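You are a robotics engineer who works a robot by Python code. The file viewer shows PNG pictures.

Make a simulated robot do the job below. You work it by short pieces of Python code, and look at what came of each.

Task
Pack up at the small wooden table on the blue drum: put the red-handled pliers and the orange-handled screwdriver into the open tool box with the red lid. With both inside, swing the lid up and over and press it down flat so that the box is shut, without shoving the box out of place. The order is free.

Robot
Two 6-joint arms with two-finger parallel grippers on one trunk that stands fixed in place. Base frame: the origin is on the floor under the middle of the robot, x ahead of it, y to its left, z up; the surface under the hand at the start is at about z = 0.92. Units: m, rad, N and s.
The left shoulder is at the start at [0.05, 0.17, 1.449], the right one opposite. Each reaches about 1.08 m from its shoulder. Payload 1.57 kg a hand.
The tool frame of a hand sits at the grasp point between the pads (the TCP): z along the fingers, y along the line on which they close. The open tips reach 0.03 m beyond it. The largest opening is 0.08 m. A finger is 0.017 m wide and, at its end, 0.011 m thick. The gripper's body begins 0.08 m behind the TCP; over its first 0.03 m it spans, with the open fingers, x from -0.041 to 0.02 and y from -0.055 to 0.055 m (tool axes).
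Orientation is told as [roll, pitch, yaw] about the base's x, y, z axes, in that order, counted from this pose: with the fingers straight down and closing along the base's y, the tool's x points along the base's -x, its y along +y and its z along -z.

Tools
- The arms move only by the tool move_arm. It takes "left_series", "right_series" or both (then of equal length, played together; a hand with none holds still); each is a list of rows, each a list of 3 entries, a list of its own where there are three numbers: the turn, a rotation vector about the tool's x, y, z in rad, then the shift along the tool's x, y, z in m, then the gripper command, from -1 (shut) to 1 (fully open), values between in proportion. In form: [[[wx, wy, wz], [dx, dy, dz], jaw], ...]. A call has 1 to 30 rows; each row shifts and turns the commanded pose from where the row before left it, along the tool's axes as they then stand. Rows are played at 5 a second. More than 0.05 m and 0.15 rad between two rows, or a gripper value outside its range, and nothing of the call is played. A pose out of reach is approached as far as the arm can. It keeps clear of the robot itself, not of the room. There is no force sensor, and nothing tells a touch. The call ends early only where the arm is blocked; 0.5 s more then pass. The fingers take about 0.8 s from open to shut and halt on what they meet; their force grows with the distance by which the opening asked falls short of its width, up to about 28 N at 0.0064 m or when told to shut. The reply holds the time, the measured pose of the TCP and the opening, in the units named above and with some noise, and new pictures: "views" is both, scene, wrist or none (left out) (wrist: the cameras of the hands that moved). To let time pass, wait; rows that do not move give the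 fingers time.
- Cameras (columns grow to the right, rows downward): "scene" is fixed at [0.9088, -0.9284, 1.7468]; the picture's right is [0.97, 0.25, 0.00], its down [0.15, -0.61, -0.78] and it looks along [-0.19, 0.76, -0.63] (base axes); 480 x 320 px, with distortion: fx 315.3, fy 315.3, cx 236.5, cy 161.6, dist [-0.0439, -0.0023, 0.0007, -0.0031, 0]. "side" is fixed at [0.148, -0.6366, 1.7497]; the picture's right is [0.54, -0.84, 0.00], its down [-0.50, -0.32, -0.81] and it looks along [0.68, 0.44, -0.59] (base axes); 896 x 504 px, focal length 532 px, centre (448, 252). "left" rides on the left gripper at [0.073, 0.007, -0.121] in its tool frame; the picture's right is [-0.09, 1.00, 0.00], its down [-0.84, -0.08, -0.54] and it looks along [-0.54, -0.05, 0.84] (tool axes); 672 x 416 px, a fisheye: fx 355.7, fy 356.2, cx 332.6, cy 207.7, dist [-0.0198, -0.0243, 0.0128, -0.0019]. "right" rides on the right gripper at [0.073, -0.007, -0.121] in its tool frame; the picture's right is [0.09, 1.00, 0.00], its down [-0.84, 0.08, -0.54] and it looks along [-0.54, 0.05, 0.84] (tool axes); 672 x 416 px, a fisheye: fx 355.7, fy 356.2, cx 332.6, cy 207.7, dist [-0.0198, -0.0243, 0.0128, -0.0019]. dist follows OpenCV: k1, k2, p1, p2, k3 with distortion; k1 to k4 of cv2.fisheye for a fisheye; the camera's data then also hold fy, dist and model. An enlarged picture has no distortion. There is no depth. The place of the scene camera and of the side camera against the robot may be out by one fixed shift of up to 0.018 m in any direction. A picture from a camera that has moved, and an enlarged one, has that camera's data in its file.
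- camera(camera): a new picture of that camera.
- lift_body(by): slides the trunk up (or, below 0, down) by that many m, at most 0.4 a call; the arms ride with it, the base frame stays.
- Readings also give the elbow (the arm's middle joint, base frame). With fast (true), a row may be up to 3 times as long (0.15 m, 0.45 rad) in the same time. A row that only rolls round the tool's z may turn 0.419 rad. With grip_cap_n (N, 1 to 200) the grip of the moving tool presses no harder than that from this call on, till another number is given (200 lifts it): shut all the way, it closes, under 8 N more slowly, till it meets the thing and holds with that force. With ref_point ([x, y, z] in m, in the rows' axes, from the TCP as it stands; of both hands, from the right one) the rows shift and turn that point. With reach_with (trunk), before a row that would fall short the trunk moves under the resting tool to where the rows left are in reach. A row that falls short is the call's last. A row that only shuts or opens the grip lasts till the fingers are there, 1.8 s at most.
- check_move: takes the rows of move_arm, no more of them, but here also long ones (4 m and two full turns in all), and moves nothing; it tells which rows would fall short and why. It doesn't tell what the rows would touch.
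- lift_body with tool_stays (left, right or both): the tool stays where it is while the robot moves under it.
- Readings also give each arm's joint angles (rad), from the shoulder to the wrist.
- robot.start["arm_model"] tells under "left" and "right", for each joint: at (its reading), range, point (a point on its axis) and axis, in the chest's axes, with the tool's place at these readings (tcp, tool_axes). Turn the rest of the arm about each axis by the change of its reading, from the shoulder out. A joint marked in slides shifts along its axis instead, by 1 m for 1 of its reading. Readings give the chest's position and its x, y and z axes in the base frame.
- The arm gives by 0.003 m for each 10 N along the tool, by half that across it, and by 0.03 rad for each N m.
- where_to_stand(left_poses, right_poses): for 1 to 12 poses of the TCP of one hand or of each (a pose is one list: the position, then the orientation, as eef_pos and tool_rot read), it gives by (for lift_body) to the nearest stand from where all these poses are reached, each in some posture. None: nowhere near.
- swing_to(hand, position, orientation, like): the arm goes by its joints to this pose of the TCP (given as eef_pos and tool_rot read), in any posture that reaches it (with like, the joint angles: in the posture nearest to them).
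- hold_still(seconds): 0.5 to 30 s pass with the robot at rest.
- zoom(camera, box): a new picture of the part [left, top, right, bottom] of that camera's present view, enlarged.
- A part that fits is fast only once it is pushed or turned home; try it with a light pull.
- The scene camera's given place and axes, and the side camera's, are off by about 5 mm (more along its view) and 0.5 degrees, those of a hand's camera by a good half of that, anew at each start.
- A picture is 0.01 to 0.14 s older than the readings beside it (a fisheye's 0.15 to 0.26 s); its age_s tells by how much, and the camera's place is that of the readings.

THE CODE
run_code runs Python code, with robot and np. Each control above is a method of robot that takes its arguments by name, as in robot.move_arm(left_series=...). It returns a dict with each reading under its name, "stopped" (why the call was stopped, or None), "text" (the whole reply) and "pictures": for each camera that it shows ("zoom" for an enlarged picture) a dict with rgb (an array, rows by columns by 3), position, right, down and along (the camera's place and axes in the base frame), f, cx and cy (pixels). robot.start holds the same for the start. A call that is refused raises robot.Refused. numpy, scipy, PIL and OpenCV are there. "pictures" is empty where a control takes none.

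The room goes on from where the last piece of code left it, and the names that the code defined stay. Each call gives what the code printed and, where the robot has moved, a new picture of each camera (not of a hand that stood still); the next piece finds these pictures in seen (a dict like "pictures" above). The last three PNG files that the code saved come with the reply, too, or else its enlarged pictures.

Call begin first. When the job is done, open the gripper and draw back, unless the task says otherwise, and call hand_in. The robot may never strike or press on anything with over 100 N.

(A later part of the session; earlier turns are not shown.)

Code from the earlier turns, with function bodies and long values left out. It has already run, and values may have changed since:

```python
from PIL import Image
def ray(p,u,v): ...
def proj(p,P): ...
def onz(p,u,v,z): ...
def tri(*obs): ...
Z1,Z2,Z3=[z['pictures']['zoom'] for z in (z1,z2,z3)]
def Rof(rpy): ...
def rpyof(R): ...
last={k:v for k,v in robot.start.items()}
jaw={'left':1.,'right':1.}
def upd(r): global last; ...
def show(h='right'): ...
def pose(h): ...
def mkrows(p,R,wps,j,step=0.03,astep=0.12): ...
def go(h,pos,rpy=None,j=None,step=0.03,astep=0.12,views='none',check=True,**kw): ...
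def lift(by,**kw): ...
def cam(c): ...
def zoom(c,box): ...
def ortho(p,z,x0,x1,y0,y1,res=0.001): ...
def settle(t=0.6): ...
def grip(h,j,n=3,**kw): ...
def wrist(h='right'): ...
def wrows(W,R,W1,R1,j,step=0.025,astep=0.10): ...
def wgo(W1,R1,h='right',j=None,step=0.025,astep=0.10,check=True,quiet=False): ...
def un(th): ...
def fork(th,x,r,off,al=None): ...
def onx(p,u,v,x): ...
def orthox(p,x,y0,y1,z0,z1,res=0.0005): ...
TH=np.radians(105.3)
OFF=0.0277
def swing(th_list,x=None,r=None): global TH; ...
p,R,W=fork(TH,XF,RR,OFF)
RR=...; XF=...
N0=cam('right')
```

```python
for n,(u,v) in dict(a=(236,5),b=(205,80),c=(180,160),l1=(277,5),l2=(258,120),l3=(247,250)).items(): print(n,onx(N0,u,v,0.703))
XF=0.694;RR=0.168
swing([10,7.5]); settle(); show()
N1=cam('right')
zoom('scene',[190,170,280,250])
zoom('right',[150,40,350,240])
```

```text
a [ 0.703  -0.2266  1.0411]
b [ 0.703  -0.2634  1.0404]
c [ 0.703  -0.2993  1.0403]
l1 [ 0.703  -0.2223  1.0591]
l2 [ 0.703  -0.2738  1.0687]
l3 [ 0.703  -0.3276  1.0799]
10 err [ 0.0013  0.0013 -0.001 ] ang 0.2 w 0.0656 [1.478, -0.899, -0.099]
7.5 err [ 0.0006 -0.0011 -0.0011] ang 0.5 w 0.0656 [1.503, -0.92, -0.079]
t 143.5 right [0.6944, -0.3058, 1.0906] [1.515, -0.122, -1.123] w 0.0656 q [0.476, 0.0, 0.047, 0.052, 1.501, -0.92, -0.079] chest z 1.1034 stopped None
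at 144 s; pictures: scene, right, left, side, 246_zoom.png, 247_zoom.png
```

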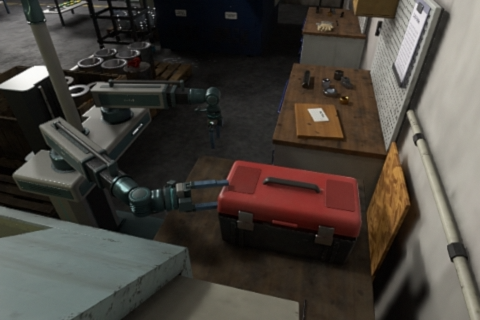

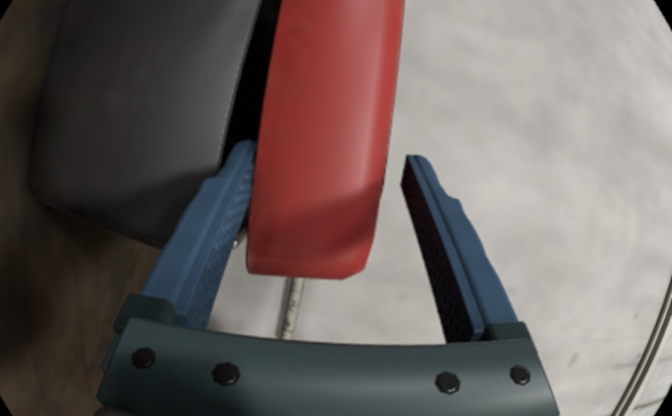

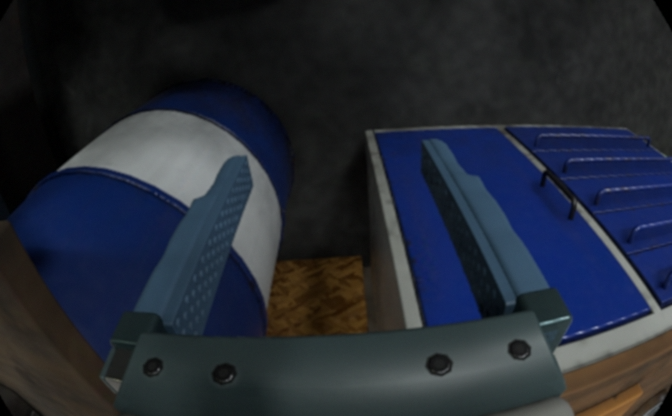

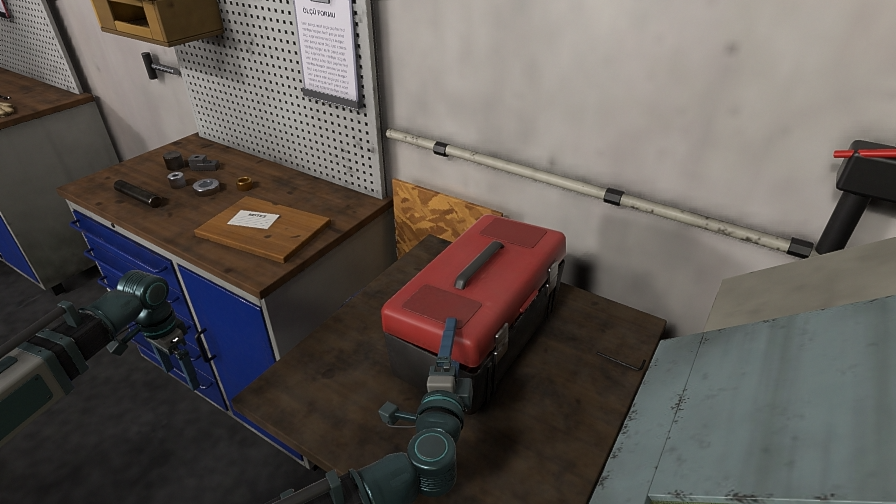

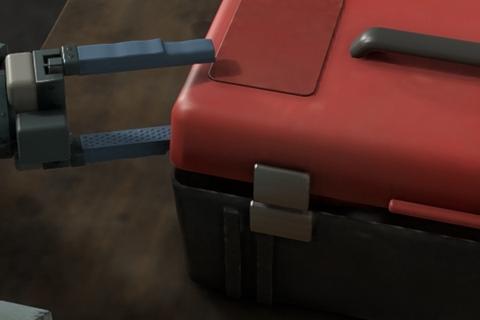

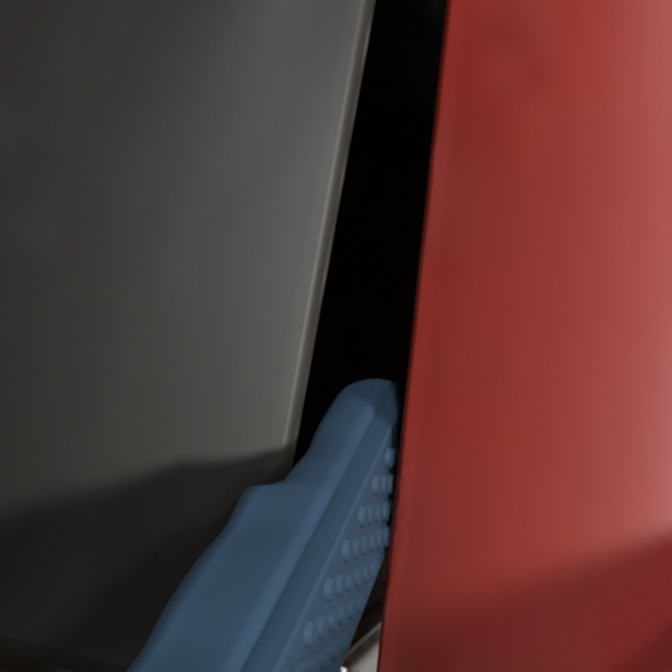

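```python
lift(-0.003); settle(0.5); show()
W,R=wrist()
wgo([W[0]-0.045,W[1]],R,step=0.003); settle(1.0); show()
N2=cam('right')
zoom('scene',[200,160,380,280])
for n,(u,v) in dict().items(): pass
```

```text
t 144.1 right [0.6933, -0.3057, 1.0887] [1.515, -0.122, -1.123] w 0.0652 q [0.476, 0.0, 0.047, 0.052, 1.503, -0.92, -0.079] chest z 1.1017 stopped None
t 144.6 right [0.6933, -0.3057, 1.0887] [1.515, -0.122, -1.123] w 0.0651 q [0.476, 0.0, 0.047, 0.052, 1.503, -0.92, -0.08] chest z 1.1017 stopped None
t 147.9 right [0.6482, -0.3048, 1.0888] [1.515, -0.12, -1.122] w 0.0651 q [0.52, 0.0, 0.028, 0.033, 1.504, -0.963, -0.082] chest z 1.1017 stopped None
t 148.9 right [0.6482, -0.3043, 1.0886] [1.515, -0.12, -1.122] w 0.0651 q [0.518, 0.0, 0.026, 0.033, 1.503, -0.963, -0.082] chest z 1.1017 stopped None
at 149 s; pictures: scene, right, side, 255_zoom.png
```

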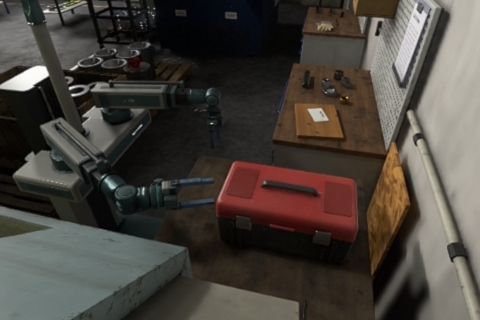

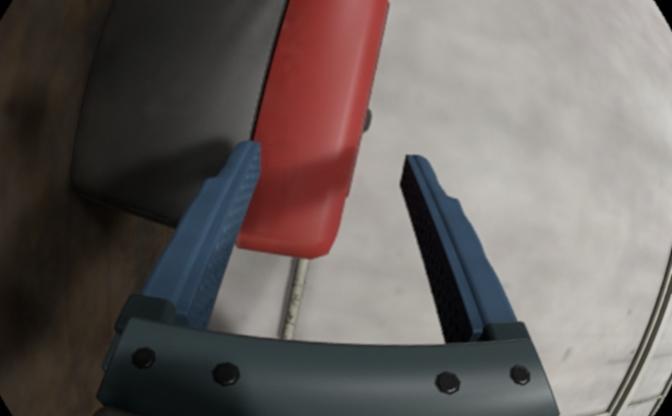

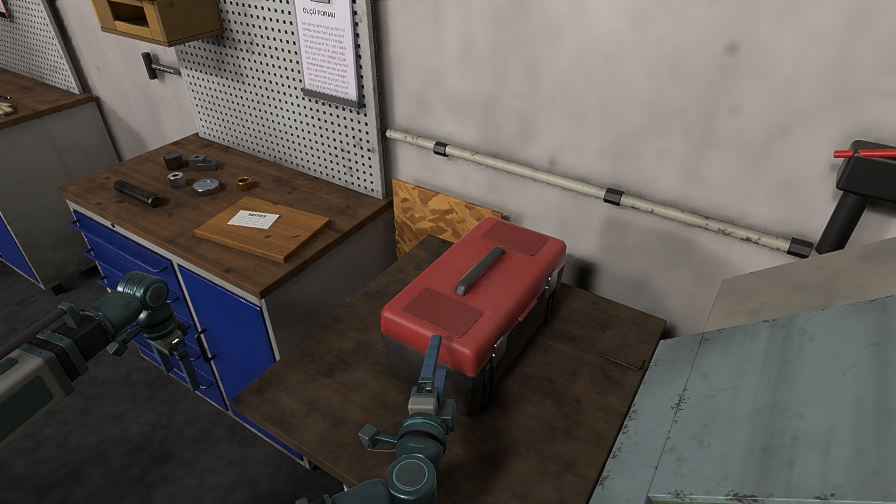

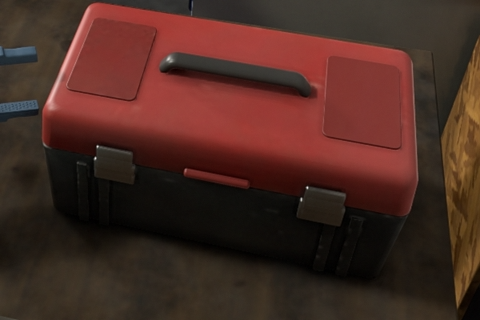

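```python
W,R=wrist()
p,R1,W1=fork(0,0.645,0.14,0.0277)
wgo([0.452,-0.385],R1,j=1,step=0.01,astep=0.05)
lift(1.045-pose('right')[0][2]); settle(); show()
P0=cam('right')
P1=zoom('right',[230,0,490,300])
im=orthox(P0,0.703,-0.37,-0.20,1.0,1.13,0.00025)
Image.fromarray(np.clip(im*1.6,0,255).astype(np.uint8)).save('o.png')
```

```text
t 149.9 right [0.6511, -0.291, 1.1007] [1.567, 0.006, -1.141] w 0.08 q [0.49, 0.0, 0.024, 0.03, 1.567, -0.92, 0.007] chest z 1.1017 stopped None
t 151.1 right [0.6509, -0.2922, 1.0441] [1.571, 0.003, -1.141] w 0.08 q [0.49, 0.0, 0.024, 0.03, 1.573, -0.92, 0.003] chest z 1.0442 stopped None
t 151.7 right [0.651, -0.2923, 1.044] [1.571, 0.003, -1.141] w 0.08 q [0.49, 0.0, 0.024, 0.03, 1.573, -0.92, 0.003] chest z 1.0443 stopped None
at 152 s; pictures: scene, right, left, side, o.png
```

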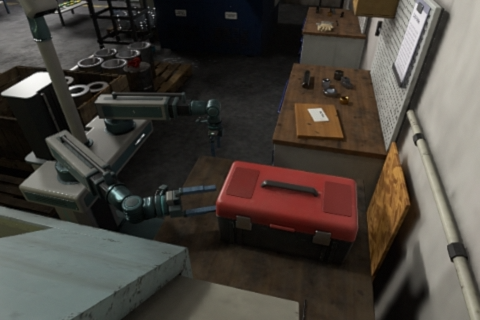

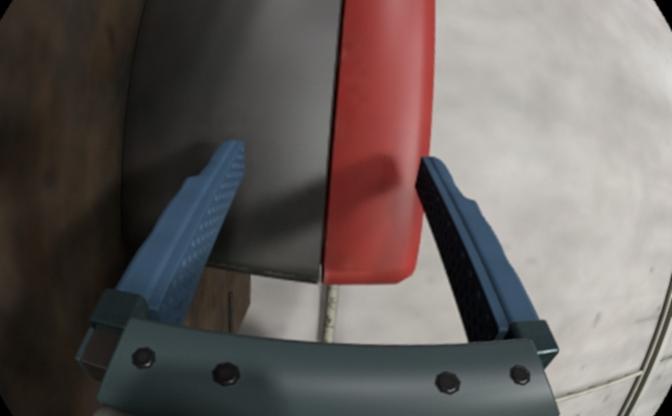

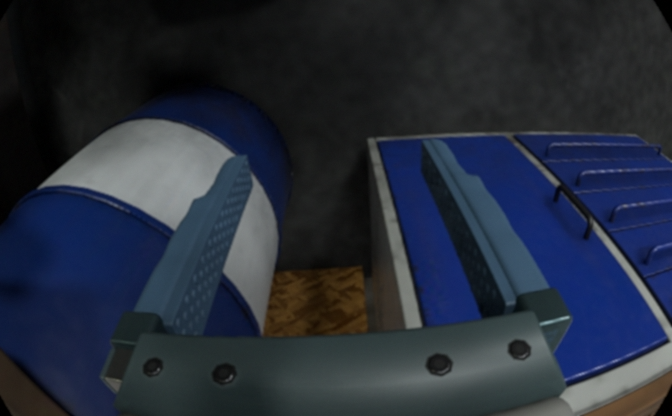

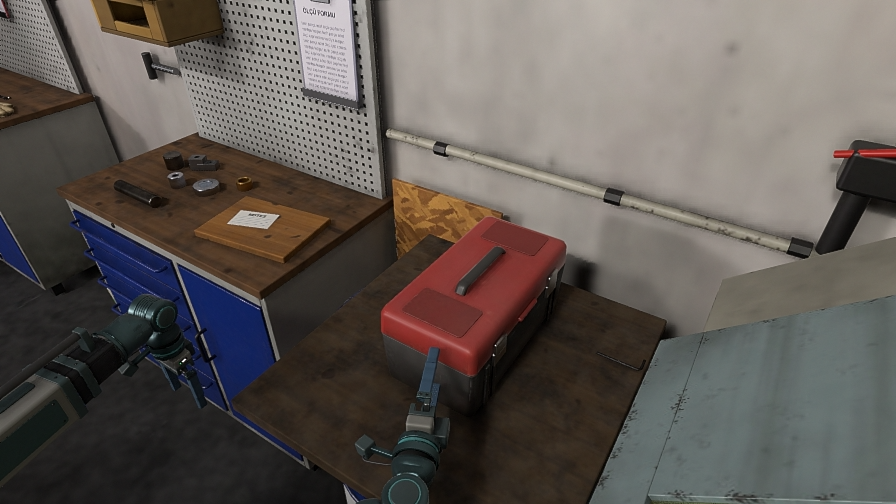

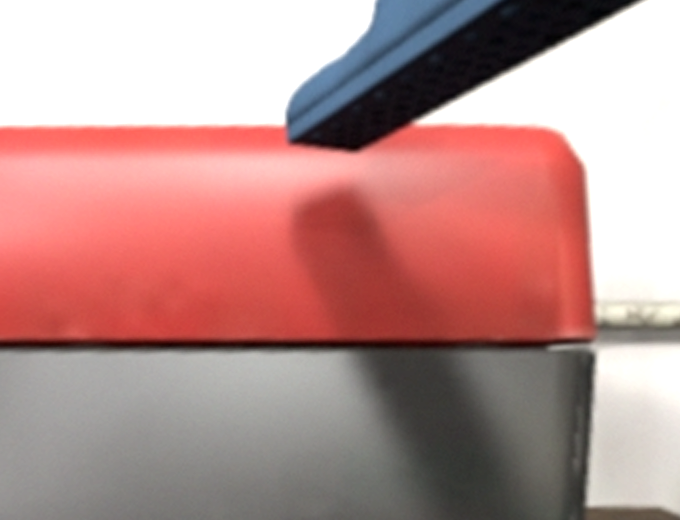

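```python
Pref=(list(last['right_eef_pos']),list(last['right_tool_rot']))
lift(0.2); lift(1.44-last['chest position'][2])
wgo([0.56,-0.33],Rof([0,0,0]),j=-1)
go('right',[0.885,-0.312,None],[0,0,0],j=-1)
lift(1.15-pose('right')[0][2]); settle(); show()
zoom('scene',[220,140,370,260])
```

```text
t 154.5 right [0.6524, -0.2919, 1.2443] [1.569, 0.003, -1.141] w 0.08 q [0.489, 0.0, 0.024, 0.03, 1.569, -0.918, 0.005] chest z 1.2447 stopped None
t 157.3 right [0.6516, -0.2918, 1.4397] [1.567, 0.006, -1.14] w 0.08 q [0.49, 0.0, 0.024, 0.03, 1.569, -0.92, 0.005] chest z 1.4406 stopped None
t 161.5 right [0.5627, -0.3312, 1.2197] [-0.004, 0.0, 0.003] w 0.0 q [0.305, 0.0, 0.065, 0.07, -0.003, -1.569, -0.309] chest z 1.4406 stopped None
t 164.2 right [0.8838, -0.3114, 1.219] [0.007, 0.0, 0.004] w 0.0 q [0.169, 0.0, 0.22, 0.223, 0.007, -1.569, -0.173] chest z 1.4406 stopped None
t 165.6 right [0.8818, -0.3118, 1.15] [0.007, -0.002, 0.004] w 0.0 q [0.171, 0.0, 0.218, 0.223, 0.007, -1.567, -0.173] chest z 1.3726 stopped None
t 166.2 right [0.8821, -0.3119, 1.1498] [0.007, -0.002, 0.004] w 0.0 q [0.171, 0.0, 0.22, 0.223, 0.007, -1.567, -0.173] chest z 1.3725 stopped None
at 166 s; pictures: scene, right, left, side, 272_zoom.png
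```

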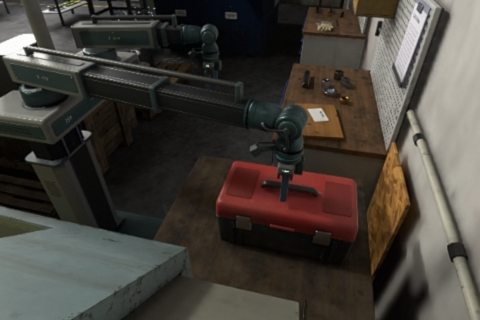

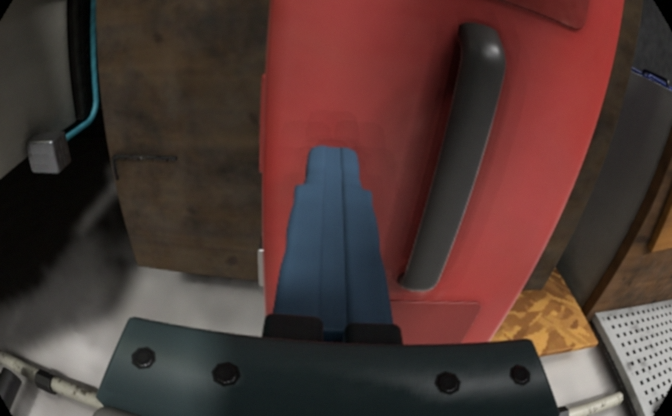

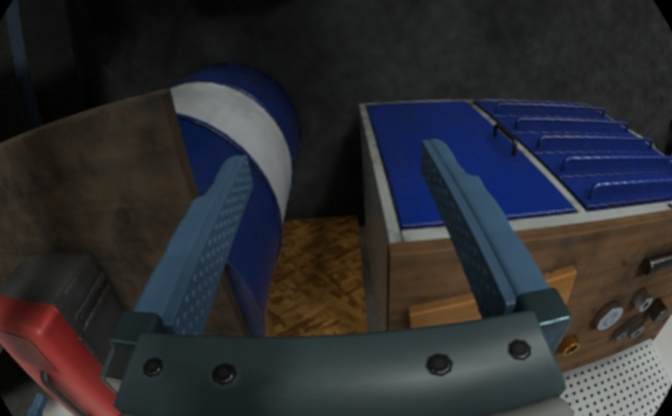

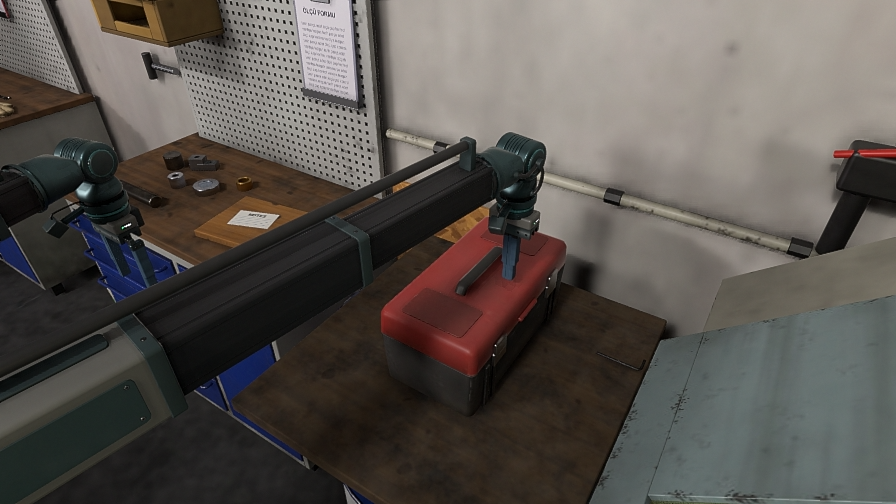

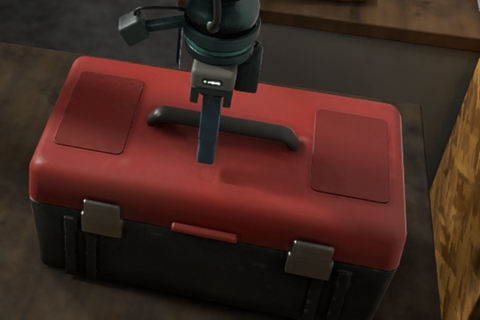

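```python
def zs(): return last['right_eef_pos'][2],last['left_eef_pos'][2],last['chest position'][2]
d0=zs()[0]-zs()[1]
Q0=zoom('scene',[225,200,345,260])
upd(robot.lift_body(by=-0.013)); settle(0.5); print(zs(),round(zs()[0]-zs()[1]-d0,4))
for i in range(7):
    r=upd(robot.lift_body(by=-0.003)); st=r['stopped']; settle(0.5)
    give=zs()[0]-zs()[1]-d0
    print(zs(),'give',round(give,4),last['right_eef_pos'],last['right_tool_rot'],st)
    if give>0.0045 or st or zs()[1]+d0<1.119: break
settle(1.0); show()
Q1=zoom('scene',[225,200,345,260])
```

```text
(1.1361, 1.1377, 1.3582) -0.0011
(1.1341, 1.1341, 1.3557) give 0.0005 [0.8837, -0.3112, 1.1341] [0.007, -0.002, 0.004] None
(1.1309, 1.1311, 1.3519) give 0.0003 [0.8839, -0.3114, 1.1309] [0.007, -0.002, 0.004] None
(1.1292, 1.1287, 1.3501) give 0.001 [0.8838, -0.3119, 1.1292] [0.005, -0.004, 0.002] None
(1.1295, 1.129, 1.3473) give 0.001 [0.8836, -0.3156, 1.1295] [-0.003, -0.001, 0.003] None
(1.1295, 1.1274, 1.3461) give 0.0026 [0.8836, -0.3155, 1.1295] [-0.006, -0.003, 0.004] the arm was blocked; the commanded pose is now the measured one
t 176.3 right [0.8836, -0.3155, 1.1295] [-0.006, -0.003, 0.004] w 0.0025 q [0.173, 0.0, 0.222, 0.227, -0.003, -1.571, -0.175] chest z 1.3461 stopped None
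at 176 s; pictures: scene, right, left, side, 274_zoom.png, 288_zoom.png
```

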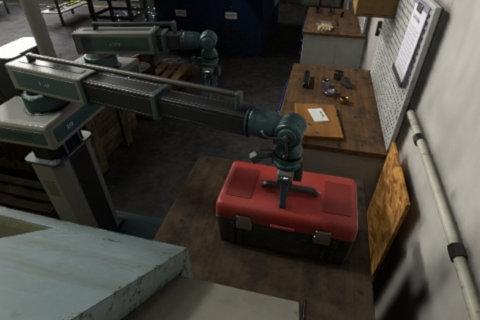

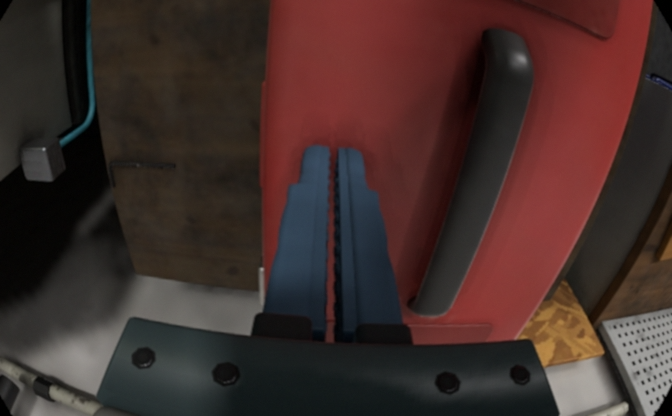

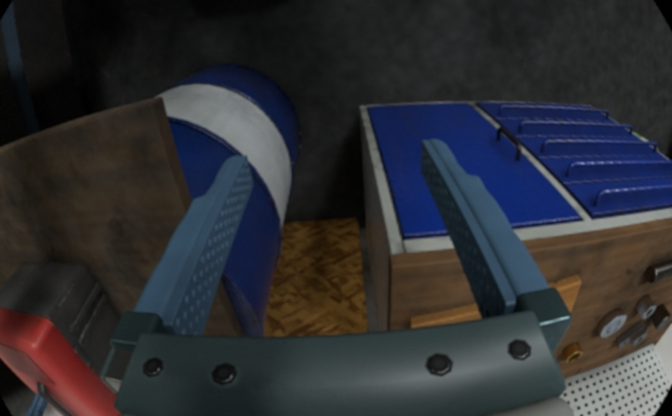

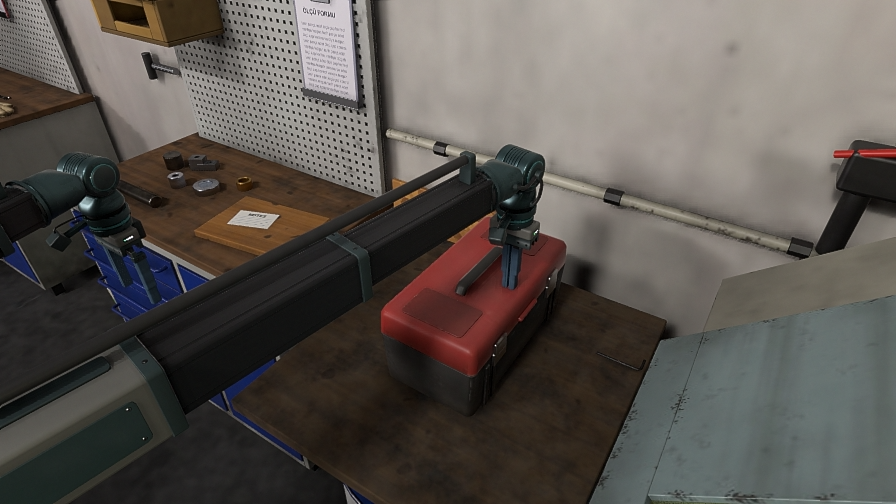

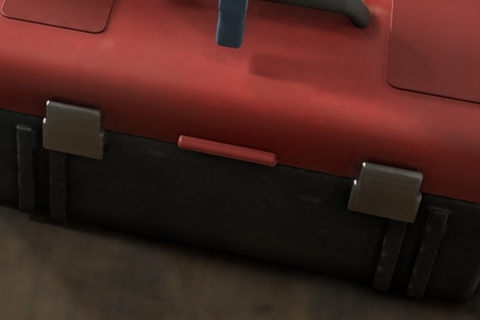

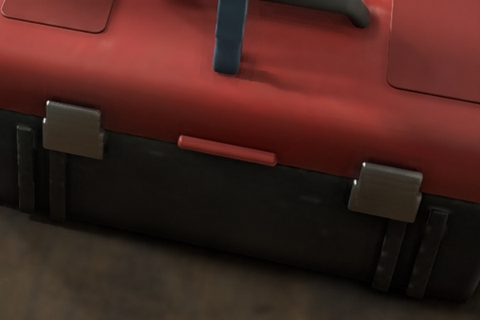

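```python
lift(0.09); settle(0.5)
go('right',[0.56,-0.33,None],[0,0,0],j=1)
wgo([0.452,-0.385],R1,j=1,step=0.015,astep=0.08)
lift(-0.2); lift(1.045-pose('right')[0][2]); settle(); show()
P2=cam('right')
ims=[orthox(p,0.703,-0.37,-0.20,1.02,1.11,0.00025) for p in (P0,P2)]
Image.fromarray(np.clip(np.concatenate(ims,0)*1.6,0,255).astype(np.uint8)).save('o.png')
```

```text
t 177.9 right [0.8874, -0.3166, 1.2152] [-0.002, 0.001, 0.002] w 0.0028 q [0.171, 0.0, 0.222, 0.227, -0.003, -1.569, -0.175] chest z 1.4359 stopped None
t 181.1 right [0.5605, -0.3289, 1.216] [-0.002, -0.001, 0.0] w 0.0803 q [0.304, 0.0, 0.065, 0.068, -0.002, -1.567, -0.305] chest z 1.4363 stopped None
t 186.3 right [0.6518, -0.2932, 1.4356] [1.568, 0.0, -1.133] w 0.0803 q [0.496, 0.0, 0.026, 0.03, 1.569, -0.934, 0.002] chest z 1.4362 stopped None
t 189.0 right [0.6521, -0.2933, 1.2354] [1.573, 0.0, -1.132] w 0.0803 q [0.496, 0.0, 0.026, 0.03, 1.574, -0.934, -0.003] chest z 1.237 stopped None
t 191.8 right [0.6513, -0.2936, 1.0465] [1.573, 0.0, -1.132] w 0.0803 q [0.496, 0.0, 0.026, 0.03, 1.574, -0.935, -0.002] chest z 1.045 stopped None
t 192.3 right [0.6513, -0.2936, 1.0464] [1.573, 0.0, -1.132] w 0.0803 q [0.496, 0.0, 0.026, 0.03, 1.574, -0.935, -0.002] chest z 1.0449 stopped None
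at 192 s; pictures: scene, right, left, side, o.png
```

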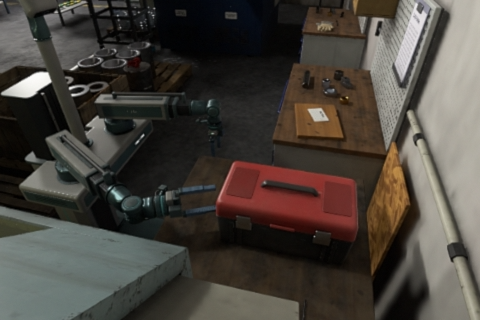

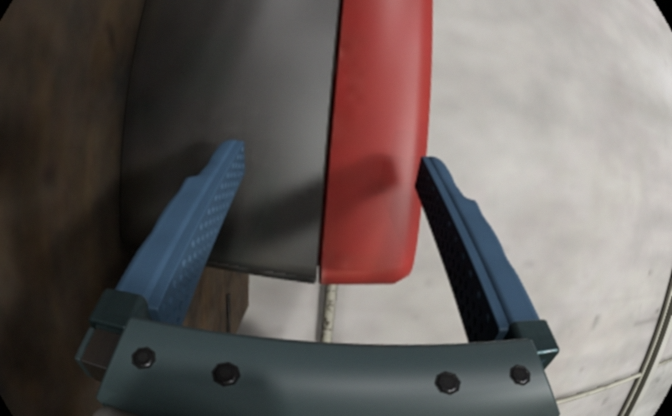

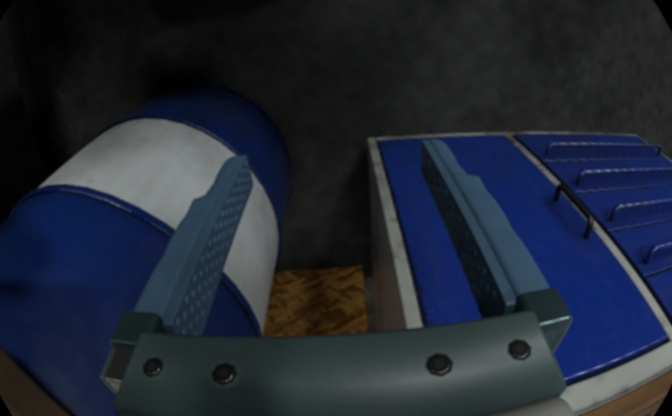

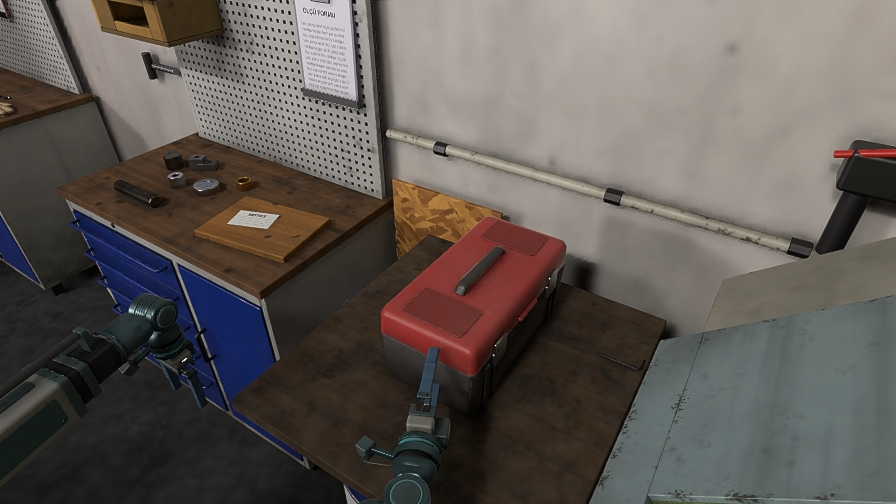

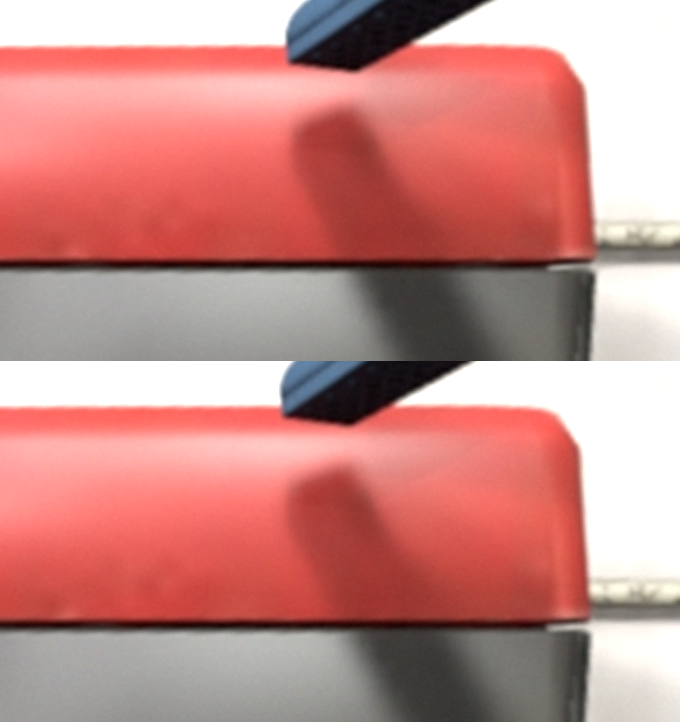

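```python
lift(0.2); lift(1.445-last['chest position'][2])
wgo([0.52,-0.22],Rof([0,0,0]),j=1,step=0.015,astep=0.08); settle(1.0); show(); show('left')
Zf=zoom('side',[300,130,600,430]); Zg=zoom('scene',[150,90,390,320])
a=np.concatenate([Z2['rgb'][250:504,300:850],Zf['rgb'][250:504,300:850]],0)
Image.fromarray(np.clip(a*1.8,0,255).astype(np.uint8)).save('a.png')
b=np.concatenate([Z3['rgb'],Zg['rgb']],1)
Image.fromarray(np.clip(b*1.6,0,255).astype(np.uint8)).save('b.png')
```

```text
t 195.1 right [0.6505, -0.2941, 1.2447] [1.572, 0.0, -1.132] w 0.0803 q [0.496, 0.0, 0.026, 0.03, 1.573, -0.935, -0.002] chest z 1.245 stopped None
t 197.9 right [0.6518, -0.2935, 1.4442] [1.572, 0.0, -1.132] w 0.0803 q [0.496, 0.0, 0.026, 0.03, 1.571, -0.934, 0.0] chest z 1.4451 stopped None
t 203.2 right [0.519, -0.2193, 1.2251] [0.005, 0.001, 0.0] w 0.0803 q [0.106, 0.0, 0.033, 0.037, 0.005, -1.569, -0.106] chest z 1.4451 stopped None
t 204.2 right [0.5192, -0.2192, 1.2251] [0.005, 0.001, -0.002] w 0.0803 q [0.106, 0.0, 0.033, 0.037, 0.007, -1.567, -0.106] chest z 1.4451 stopped None
t 204.2 left [0.5, 0.2587, 1.225] [-0.001, 0.0, 0.0] w 0.0803 q [0.194, 0.0, 0.016, 0.04, 0.002, -1.571, -0.194] chest z 1.4451 stopped None
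at 204 s; pictures: scene, right, left, side, a.png, b.png
```

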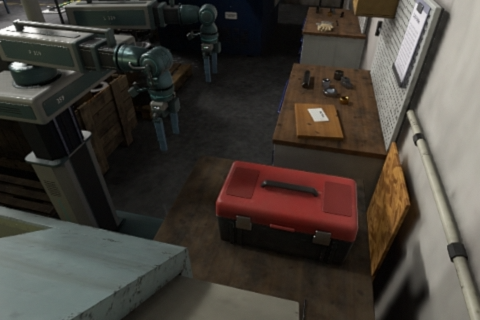

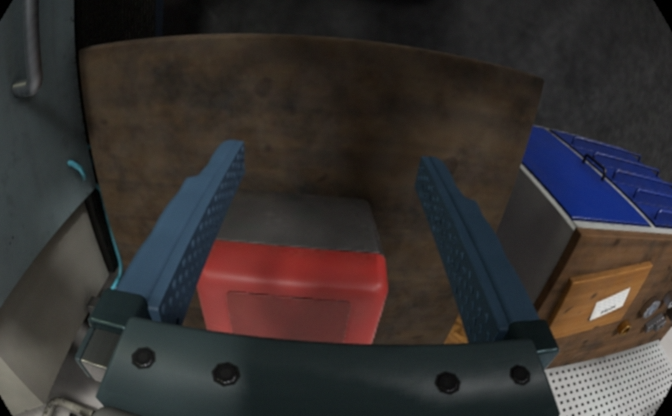

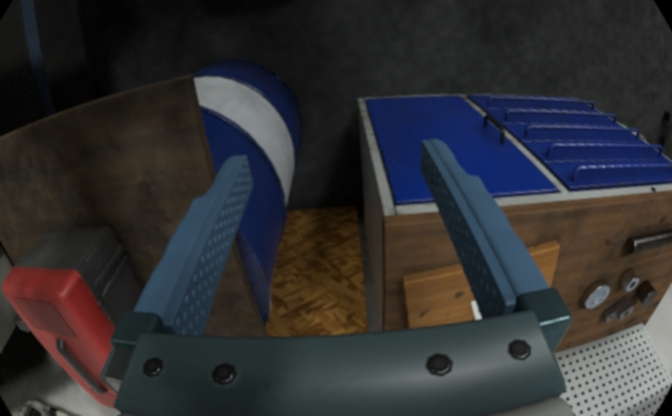

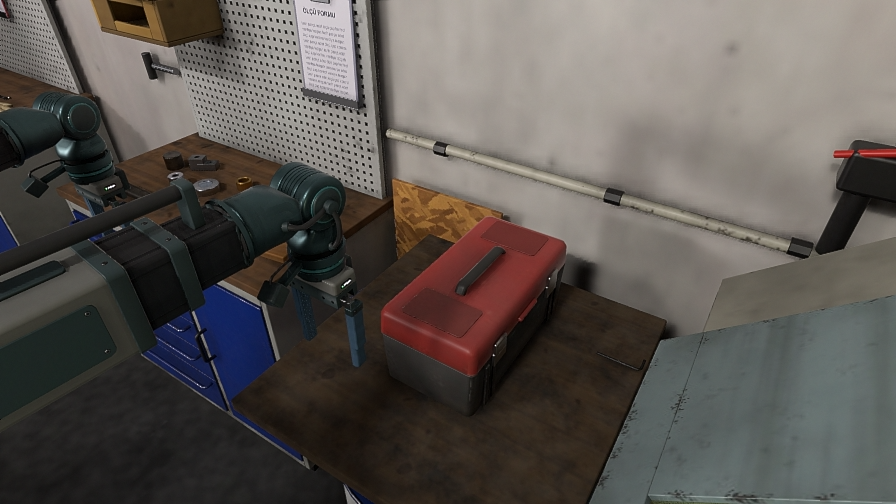

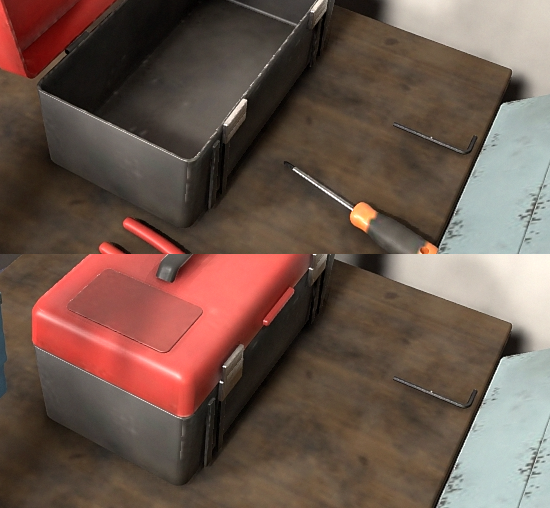

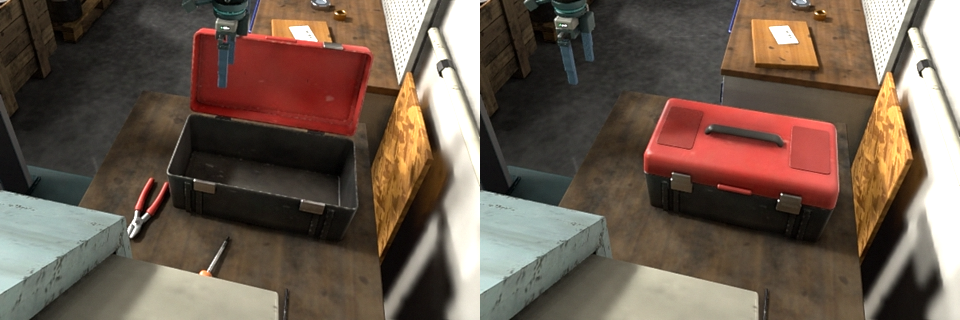

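Request:
hand_in()

```text
Handed in.
```

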